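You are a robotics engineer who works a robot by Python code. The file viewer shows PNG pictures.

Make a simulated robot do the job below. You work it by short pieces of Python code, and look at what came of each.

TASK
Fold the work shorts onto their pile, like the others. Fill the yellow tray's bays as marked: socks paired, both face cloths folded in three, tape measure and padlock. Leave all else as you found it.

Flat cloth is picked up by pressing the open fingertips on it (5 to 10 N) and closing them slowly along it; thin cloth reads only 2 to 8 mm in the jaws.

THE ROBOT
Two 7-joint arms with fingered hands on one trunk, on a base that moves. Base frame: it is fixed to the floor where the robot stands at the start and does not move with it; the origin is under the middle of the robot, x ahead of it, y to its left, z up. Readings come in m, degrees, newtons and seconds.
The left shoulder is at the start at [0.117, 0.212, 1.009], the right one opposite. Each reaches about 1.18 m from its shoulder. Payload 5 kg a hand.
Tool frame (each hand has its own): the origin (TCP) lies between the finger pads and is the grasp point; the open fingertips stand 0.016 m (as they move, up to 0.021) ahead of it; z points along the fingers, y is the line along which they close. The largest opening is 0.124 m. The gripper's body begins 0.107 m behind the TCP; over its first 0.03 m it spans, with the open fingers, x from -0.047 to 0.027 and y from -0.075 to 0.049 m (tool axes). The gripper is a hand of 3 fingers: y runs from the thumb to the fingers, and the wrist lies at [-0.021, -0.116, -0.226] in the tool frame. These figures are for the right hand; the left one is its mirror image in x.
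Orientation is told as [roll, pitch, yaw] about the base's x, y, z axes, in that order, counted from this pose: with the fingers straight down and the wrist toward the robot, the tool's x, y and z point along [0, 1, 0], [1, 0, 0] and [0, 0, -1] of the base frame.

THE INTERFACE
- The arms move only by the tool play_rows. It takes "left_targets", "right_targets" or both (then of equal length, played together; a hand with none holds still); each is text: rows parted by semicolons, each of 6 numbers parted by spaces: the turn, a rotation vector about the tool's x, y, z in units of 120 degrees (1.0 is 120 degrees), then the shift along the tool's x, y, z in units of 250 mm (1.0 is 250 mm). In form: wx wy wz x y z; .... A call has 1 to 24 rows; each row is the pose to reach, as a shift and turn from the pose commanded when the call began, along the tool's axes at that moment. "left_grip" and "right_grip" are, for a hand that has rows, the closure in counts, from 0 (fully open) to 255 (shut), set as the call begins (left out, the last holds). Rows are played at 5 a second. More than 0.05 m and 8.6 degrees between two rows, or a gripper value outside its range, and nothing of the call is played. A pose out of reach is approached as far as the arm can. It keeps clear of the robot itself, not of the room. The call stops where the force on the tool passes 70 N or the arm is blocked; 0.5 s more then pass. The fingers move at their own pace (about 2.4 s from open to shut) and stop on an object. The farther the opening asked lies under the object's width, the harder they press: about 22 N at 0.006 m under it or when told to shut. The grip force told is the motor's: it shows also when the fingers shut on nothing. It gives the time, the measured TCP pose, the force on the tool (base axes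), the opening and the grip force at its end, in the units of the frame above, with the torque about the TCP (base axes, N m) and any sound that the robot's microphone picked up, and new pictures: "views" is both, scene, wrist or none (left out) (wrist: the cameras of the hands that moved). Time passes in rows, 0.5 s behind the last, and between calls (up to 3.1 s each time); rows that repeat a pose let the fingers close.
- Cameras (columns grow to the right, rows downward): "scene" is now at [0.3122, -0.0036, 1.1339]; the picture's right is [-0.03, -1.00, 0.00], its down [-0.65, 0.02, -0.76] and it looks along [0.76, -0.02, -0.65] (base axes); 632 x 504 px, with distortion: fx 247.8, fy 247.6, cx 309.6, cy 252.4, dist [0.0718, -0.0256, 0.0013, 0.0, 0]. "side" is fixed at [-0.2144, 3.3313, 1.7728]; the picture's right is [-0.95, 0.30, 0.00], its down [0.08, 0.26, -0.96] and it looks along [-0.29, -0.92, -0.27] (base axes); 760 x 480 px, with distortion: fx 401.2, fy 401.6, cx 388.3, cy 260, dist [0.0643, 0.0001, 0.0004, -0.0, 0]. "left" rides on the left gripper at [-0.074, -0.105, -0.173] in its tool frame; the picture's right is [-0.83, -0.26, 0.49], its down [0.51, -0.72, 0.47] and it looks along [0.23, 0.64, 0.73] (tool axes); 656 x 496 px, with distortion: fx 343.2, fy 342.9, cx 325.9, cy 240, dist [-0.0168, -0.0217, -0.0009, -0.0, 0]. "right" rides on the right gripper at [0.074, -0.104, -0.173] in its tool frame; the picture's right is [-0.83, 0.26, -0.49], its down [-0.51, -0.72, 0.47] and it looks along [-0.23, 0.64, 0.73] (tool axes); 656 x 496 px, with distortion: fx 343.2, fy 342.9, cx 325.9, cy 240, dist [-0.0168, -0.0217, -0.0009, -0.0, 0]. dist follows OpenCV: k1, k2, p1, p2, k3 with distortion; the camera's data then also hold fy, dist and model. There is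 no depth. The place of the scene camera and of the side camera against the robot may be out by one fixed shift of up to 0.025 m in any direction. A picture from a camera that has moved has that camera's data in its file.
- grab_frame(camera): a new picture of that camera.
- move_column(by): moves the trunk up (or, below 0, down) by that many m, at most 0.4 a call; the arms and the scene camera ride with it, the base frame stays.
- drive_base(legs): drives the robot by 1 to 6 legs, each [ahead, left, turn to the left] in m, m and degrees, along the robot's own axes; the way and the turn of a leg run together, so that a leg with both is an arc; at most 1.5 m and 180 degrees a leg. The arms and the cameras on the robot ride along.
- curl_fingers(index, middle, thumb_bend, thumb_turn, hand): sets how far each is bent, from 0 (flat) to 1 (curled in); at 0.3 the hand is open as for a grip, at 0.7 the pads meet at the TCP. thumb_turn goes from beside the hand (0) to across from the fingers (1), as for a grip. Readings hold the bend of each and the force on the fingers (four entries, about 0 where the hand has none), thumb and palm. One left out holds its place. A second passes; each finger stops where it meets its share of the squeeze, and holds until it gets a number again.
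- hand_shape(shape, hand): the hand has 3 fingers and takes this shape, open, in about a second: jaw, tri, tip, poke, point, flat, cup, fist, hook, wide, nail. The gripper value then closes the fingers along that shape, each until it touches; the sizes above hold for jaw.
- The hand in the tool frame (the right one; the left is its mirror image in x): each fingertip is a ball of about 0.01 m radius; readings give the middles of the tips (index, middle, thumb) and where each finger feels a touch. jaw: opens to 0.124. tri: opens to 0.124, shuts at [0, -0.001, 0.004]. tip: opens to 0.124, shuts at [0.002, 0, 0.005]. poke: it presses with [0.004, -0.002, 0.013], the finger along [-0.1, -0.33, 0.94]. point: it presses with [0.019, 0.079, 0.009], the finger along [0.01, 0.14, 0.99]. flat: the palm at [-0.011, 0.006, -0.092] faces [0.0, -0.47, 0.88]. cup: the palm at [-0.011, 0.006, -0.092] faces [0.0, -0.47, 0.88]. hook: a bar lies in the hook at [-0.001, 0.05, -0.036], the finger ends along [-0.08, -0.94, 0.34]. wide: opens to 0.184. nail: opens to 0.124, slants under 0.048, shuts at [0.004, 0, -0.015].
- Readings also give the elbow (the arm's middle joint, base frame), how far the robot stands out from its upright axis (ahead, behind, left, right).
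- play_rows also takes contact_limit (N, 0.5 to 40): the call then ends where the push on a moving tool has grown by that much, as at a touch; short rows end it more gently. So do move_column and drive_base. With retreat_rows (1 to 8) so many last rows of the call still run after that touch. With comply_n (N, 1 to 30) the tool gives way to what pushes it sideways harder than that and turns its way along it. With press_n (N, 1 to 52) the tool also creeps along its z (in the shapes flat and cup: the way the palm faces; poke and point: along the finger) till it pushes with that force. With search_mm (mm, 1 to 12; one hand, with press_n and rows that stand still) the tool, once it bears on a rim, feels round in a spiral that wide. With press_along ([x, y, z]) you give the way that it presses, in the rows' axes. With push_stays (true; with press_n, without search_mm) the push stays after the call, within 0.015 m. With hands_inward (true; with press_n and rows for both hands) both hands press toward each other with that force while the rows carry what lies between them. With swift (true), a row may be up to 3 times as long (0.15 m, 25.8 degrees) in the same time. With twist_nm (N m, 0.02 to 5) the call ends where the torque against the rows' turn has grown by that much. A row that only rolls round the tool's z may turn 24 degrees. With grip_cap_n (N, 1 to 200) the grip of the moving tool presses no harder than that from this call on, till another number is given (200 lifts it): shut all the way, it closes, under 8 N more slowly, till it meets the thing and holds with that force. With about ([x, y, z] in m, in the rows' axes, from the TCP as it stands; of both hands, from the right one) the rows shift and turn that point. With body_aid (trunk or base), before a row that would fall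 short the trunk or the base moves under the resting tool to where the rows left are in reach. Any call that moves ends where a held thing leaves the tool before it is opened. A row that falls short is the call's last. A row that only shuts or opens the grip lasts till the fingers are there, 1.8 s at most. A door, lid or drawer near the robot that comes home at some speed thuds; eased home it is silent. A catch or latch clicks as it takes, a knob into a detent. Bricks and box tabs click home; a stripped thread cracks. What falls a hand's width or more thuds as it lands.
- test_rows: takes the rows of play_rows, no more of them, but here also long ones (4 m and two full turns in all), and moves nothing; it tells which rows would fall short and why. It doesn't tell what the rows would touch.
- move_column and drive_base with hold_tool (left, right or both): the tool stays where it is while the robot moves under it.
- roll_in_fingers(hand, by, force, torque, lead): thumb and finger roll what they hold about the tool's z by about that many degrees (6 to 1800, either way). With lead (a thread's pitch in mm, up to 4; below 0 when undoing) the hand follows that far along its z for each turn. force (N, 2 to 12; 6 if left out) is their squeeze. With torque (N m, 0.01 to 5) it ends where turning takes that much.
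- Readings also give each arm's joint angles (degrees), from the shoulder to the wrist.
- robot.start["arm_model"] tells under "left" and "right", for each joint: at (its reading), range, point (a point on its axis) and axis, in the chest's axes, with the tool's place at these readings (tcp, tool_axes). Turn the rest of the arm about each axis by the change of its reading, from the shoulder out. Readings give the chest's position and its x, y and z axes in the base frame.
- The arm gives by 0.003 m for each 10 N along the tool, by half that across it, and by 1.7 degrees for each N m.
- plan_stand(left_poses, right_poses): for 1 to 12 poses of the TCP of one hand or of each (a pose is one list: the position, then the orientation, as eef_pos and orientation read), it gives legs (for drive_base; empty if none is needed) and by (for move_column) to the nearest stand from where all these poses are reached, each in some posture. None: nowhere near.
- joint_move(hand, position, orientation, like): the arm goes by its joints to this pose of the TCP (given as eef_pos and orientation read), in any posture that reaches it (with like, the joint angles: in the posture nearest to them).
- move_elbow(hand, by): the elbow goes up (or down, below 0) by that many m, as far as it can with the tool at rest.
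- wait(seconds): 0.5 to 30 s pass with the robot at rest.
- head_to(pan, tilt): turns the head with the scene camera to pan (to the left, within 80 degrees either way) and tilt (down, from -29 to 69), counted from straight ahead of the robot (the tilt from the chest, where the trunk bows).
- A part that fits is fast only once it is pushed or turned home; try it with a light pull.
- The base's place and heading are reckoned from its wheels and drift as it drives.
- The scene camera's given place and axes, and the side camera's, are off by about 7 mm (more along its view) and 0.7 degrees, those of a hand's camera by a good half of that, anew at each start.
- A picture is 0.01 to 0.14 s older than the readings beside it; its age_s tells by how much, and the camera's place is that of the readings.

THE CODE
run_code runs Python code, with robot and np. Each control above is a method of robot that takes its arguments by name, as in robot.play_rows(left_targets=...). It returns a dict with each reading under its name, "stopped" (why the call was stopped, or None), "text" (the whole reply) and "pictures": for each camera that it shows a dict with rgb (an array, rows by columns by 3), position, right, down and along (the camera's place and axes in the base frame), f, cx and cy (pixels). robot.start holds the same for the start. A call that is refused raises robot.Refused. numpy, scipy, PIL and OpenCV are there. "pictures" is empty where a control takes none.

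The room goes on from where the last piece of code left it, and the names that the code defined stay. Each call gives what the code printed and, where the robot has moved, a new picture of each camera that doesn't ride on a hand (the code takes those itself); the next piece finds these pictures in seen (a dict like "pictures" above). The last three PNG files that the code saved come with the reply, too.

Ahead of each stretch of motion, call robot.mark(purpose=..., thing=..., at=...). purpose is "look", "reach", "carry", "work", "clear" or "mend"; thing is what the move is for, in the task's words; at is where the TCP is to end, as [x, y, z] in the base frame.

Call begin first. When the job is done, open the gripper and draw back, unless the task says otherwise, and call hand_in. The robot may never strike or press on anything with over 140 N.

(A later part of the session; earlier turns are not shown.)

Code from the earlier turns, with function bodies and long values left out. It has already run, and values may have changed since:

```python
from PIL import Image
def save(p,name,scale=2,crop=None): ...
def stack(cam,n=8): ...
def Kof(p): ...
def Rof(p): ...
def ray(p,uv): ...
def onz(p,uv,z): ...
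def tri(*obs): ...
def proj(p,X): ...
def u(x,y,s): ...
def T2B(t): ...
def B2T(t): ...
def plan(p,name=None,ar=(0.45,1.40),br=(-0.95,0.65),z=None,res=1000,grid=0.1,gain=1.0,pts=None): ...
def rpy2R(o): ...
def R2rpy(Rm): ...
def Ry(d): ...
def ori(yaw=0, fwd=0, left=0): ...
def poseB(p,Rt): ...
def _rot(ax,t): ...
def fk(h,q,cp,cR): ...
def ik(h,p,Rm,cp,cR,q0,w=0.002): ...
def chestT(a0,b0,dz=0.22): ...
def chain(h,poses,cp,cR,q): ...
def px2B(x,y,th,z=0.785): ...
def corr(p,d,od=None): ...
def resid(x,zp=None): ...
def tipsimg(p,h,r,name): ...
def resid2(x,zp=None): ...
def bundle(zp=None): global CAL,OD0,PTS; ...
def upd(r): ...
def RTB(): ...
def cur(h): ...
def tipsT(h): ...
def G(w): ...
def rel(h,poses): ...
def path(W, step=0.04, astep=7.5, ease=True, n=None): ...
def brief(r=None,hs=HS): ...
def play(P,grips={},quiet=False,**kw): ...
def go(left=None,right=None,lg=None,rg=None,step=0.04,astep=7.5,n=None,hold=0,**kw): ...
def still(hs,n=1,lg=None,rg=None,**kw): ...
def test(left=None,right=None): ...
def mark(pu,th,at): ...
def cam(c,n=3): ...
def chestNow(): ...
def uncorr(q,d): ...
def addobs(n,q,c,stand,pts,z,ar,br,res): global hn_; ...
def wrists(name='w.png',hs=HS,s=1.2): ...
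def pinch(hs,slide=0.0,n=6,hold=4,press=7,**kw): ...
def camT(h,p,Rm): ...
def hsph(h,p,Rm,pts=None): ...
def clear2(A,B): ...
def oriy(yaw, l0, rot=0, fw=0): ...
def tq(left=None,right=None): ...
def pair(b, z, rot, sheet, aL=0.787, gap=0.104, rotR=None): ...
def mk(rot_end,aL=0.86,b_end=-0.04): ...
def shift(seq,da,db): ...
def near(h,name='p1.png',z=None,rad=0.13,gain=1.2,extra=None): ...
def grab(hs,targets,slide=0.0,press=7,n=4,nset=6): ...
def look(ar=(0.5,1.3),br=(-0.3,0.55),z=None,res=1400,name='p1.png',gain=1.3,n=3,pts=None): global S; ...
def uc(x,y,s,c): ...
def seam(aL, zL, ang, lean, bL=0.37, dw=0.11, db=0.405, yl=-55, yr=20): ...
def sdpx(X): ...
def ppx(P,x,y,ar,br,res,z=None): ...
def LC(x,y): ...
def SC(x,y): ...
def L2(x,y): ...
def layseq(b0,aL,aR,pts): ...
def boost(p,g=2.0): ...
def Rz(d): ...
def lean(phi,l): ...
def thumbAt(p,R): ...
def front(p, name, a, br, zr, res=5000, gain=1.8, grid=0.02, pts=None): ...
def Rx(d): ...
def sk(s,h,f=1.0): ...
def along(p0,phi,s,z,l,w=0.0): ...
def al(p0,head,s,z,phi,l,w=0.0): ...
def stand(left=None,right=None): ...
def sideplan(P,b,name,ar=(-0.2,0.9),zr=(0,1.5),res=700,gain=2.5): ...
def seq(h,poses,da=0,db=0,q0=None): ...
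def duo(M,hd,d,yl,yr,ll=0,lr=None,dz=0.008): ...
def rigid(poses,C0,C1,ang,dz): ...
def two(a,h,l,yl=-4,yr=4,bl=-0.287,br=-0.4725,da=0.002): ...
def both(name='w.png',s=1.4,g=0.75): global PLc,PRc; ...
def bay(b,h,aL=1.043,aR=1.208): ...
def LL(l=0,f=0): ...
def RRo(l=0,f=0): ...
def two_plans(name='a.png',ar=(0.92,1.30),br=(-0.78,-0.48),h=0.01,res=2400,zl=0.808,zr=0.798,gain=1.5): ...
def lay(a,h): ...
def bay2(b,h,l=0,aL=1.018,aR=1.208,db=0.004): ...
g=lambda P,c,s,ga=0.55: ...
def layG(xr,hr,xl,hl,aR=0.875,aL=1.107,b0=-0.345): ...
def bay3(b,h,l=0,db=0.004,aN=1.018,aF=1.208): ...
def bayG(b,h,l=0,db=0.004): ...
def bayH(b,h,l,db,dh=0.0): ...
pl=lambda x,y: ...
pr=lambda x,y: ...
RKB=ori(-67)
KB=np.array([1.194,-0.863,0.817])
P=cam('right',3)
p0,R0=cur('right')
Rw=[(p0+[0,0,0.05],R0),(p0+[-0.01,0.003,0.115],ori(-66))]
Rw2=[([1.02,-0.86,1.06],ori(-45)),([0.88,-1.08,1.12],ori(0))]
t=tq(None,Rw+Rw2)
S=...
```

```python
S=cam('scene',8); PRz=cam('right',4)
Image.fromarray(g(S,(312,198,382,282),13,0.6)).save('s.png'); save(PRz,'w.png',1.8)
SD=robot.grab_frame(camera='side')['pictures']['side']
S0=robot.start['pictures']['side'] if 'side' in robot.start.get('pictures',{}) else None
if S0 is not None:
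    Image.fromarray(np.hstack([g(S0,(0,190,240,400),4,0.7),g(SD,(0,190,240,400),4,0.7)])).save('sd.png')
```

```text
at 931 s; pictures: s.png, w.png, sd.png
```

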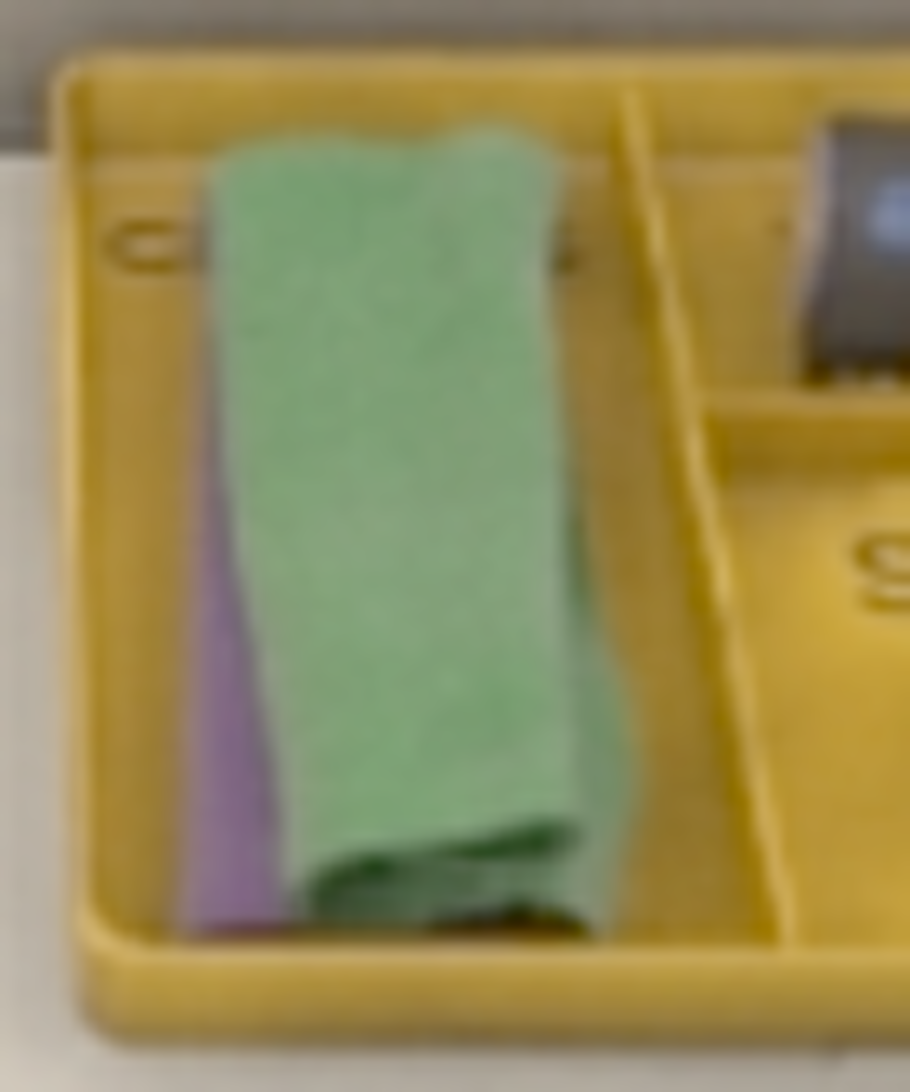

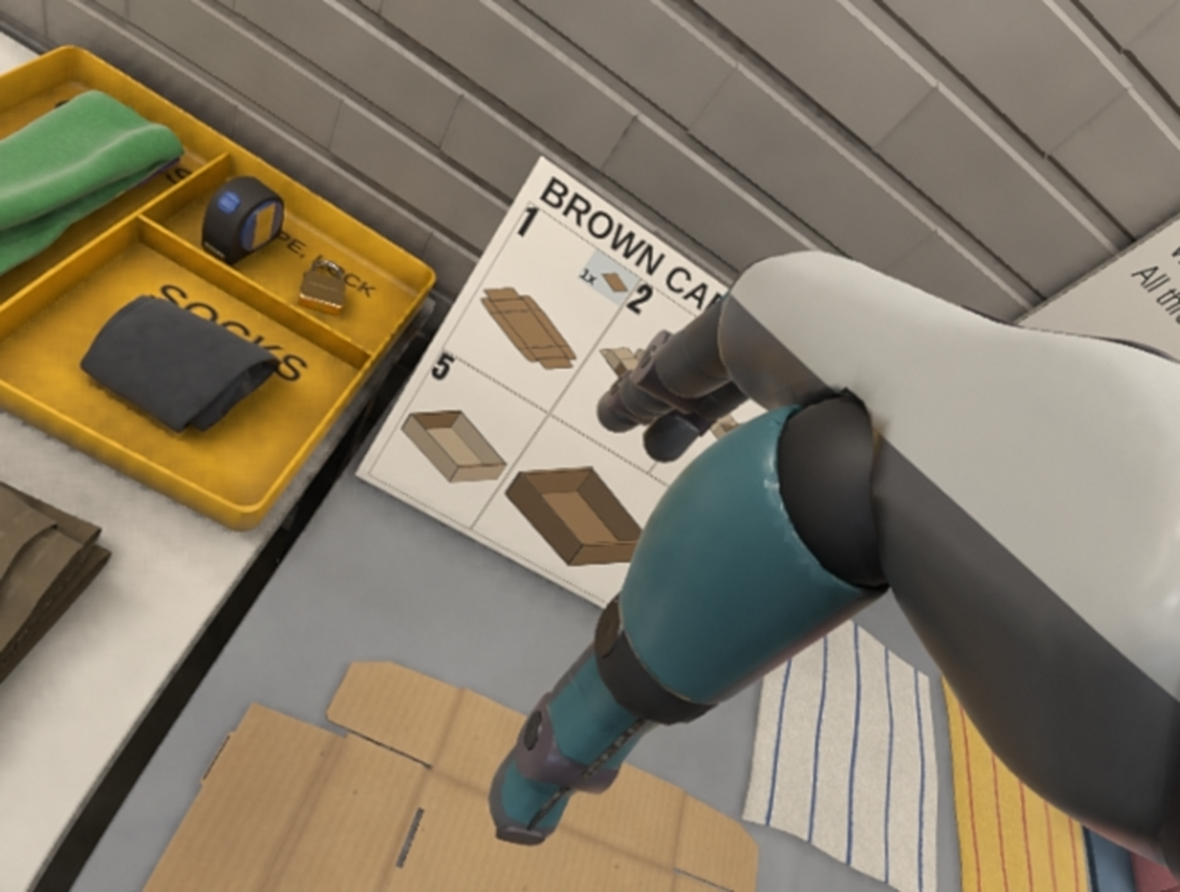

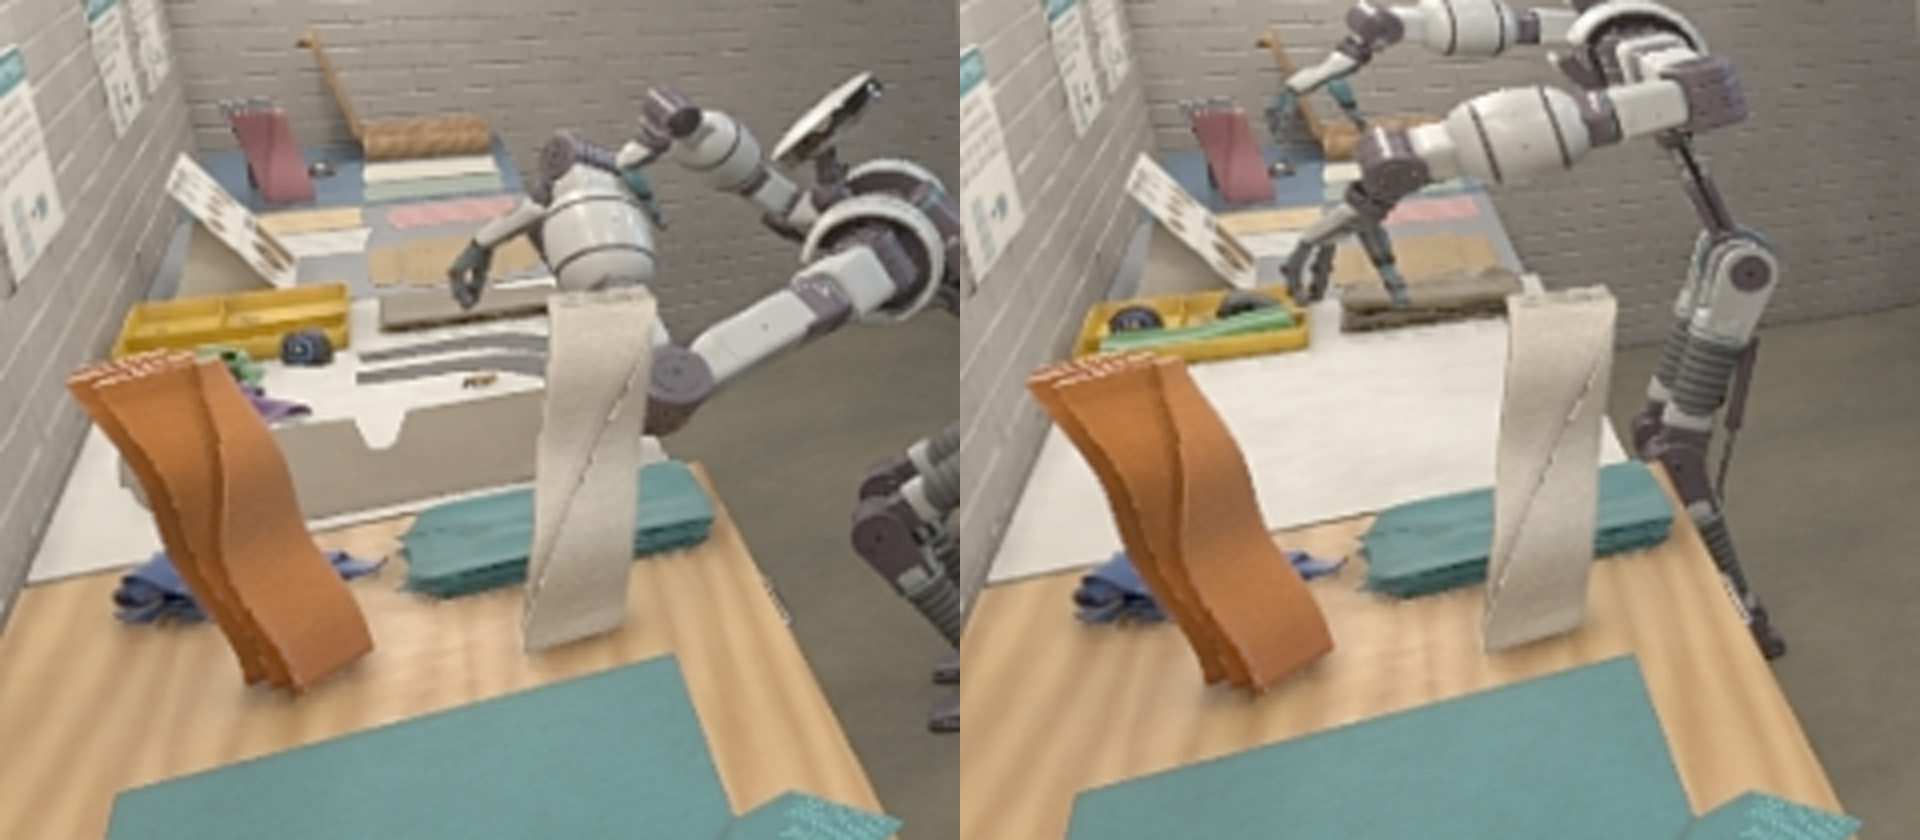

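Request:
hand_in()

```text
Handed in.
```

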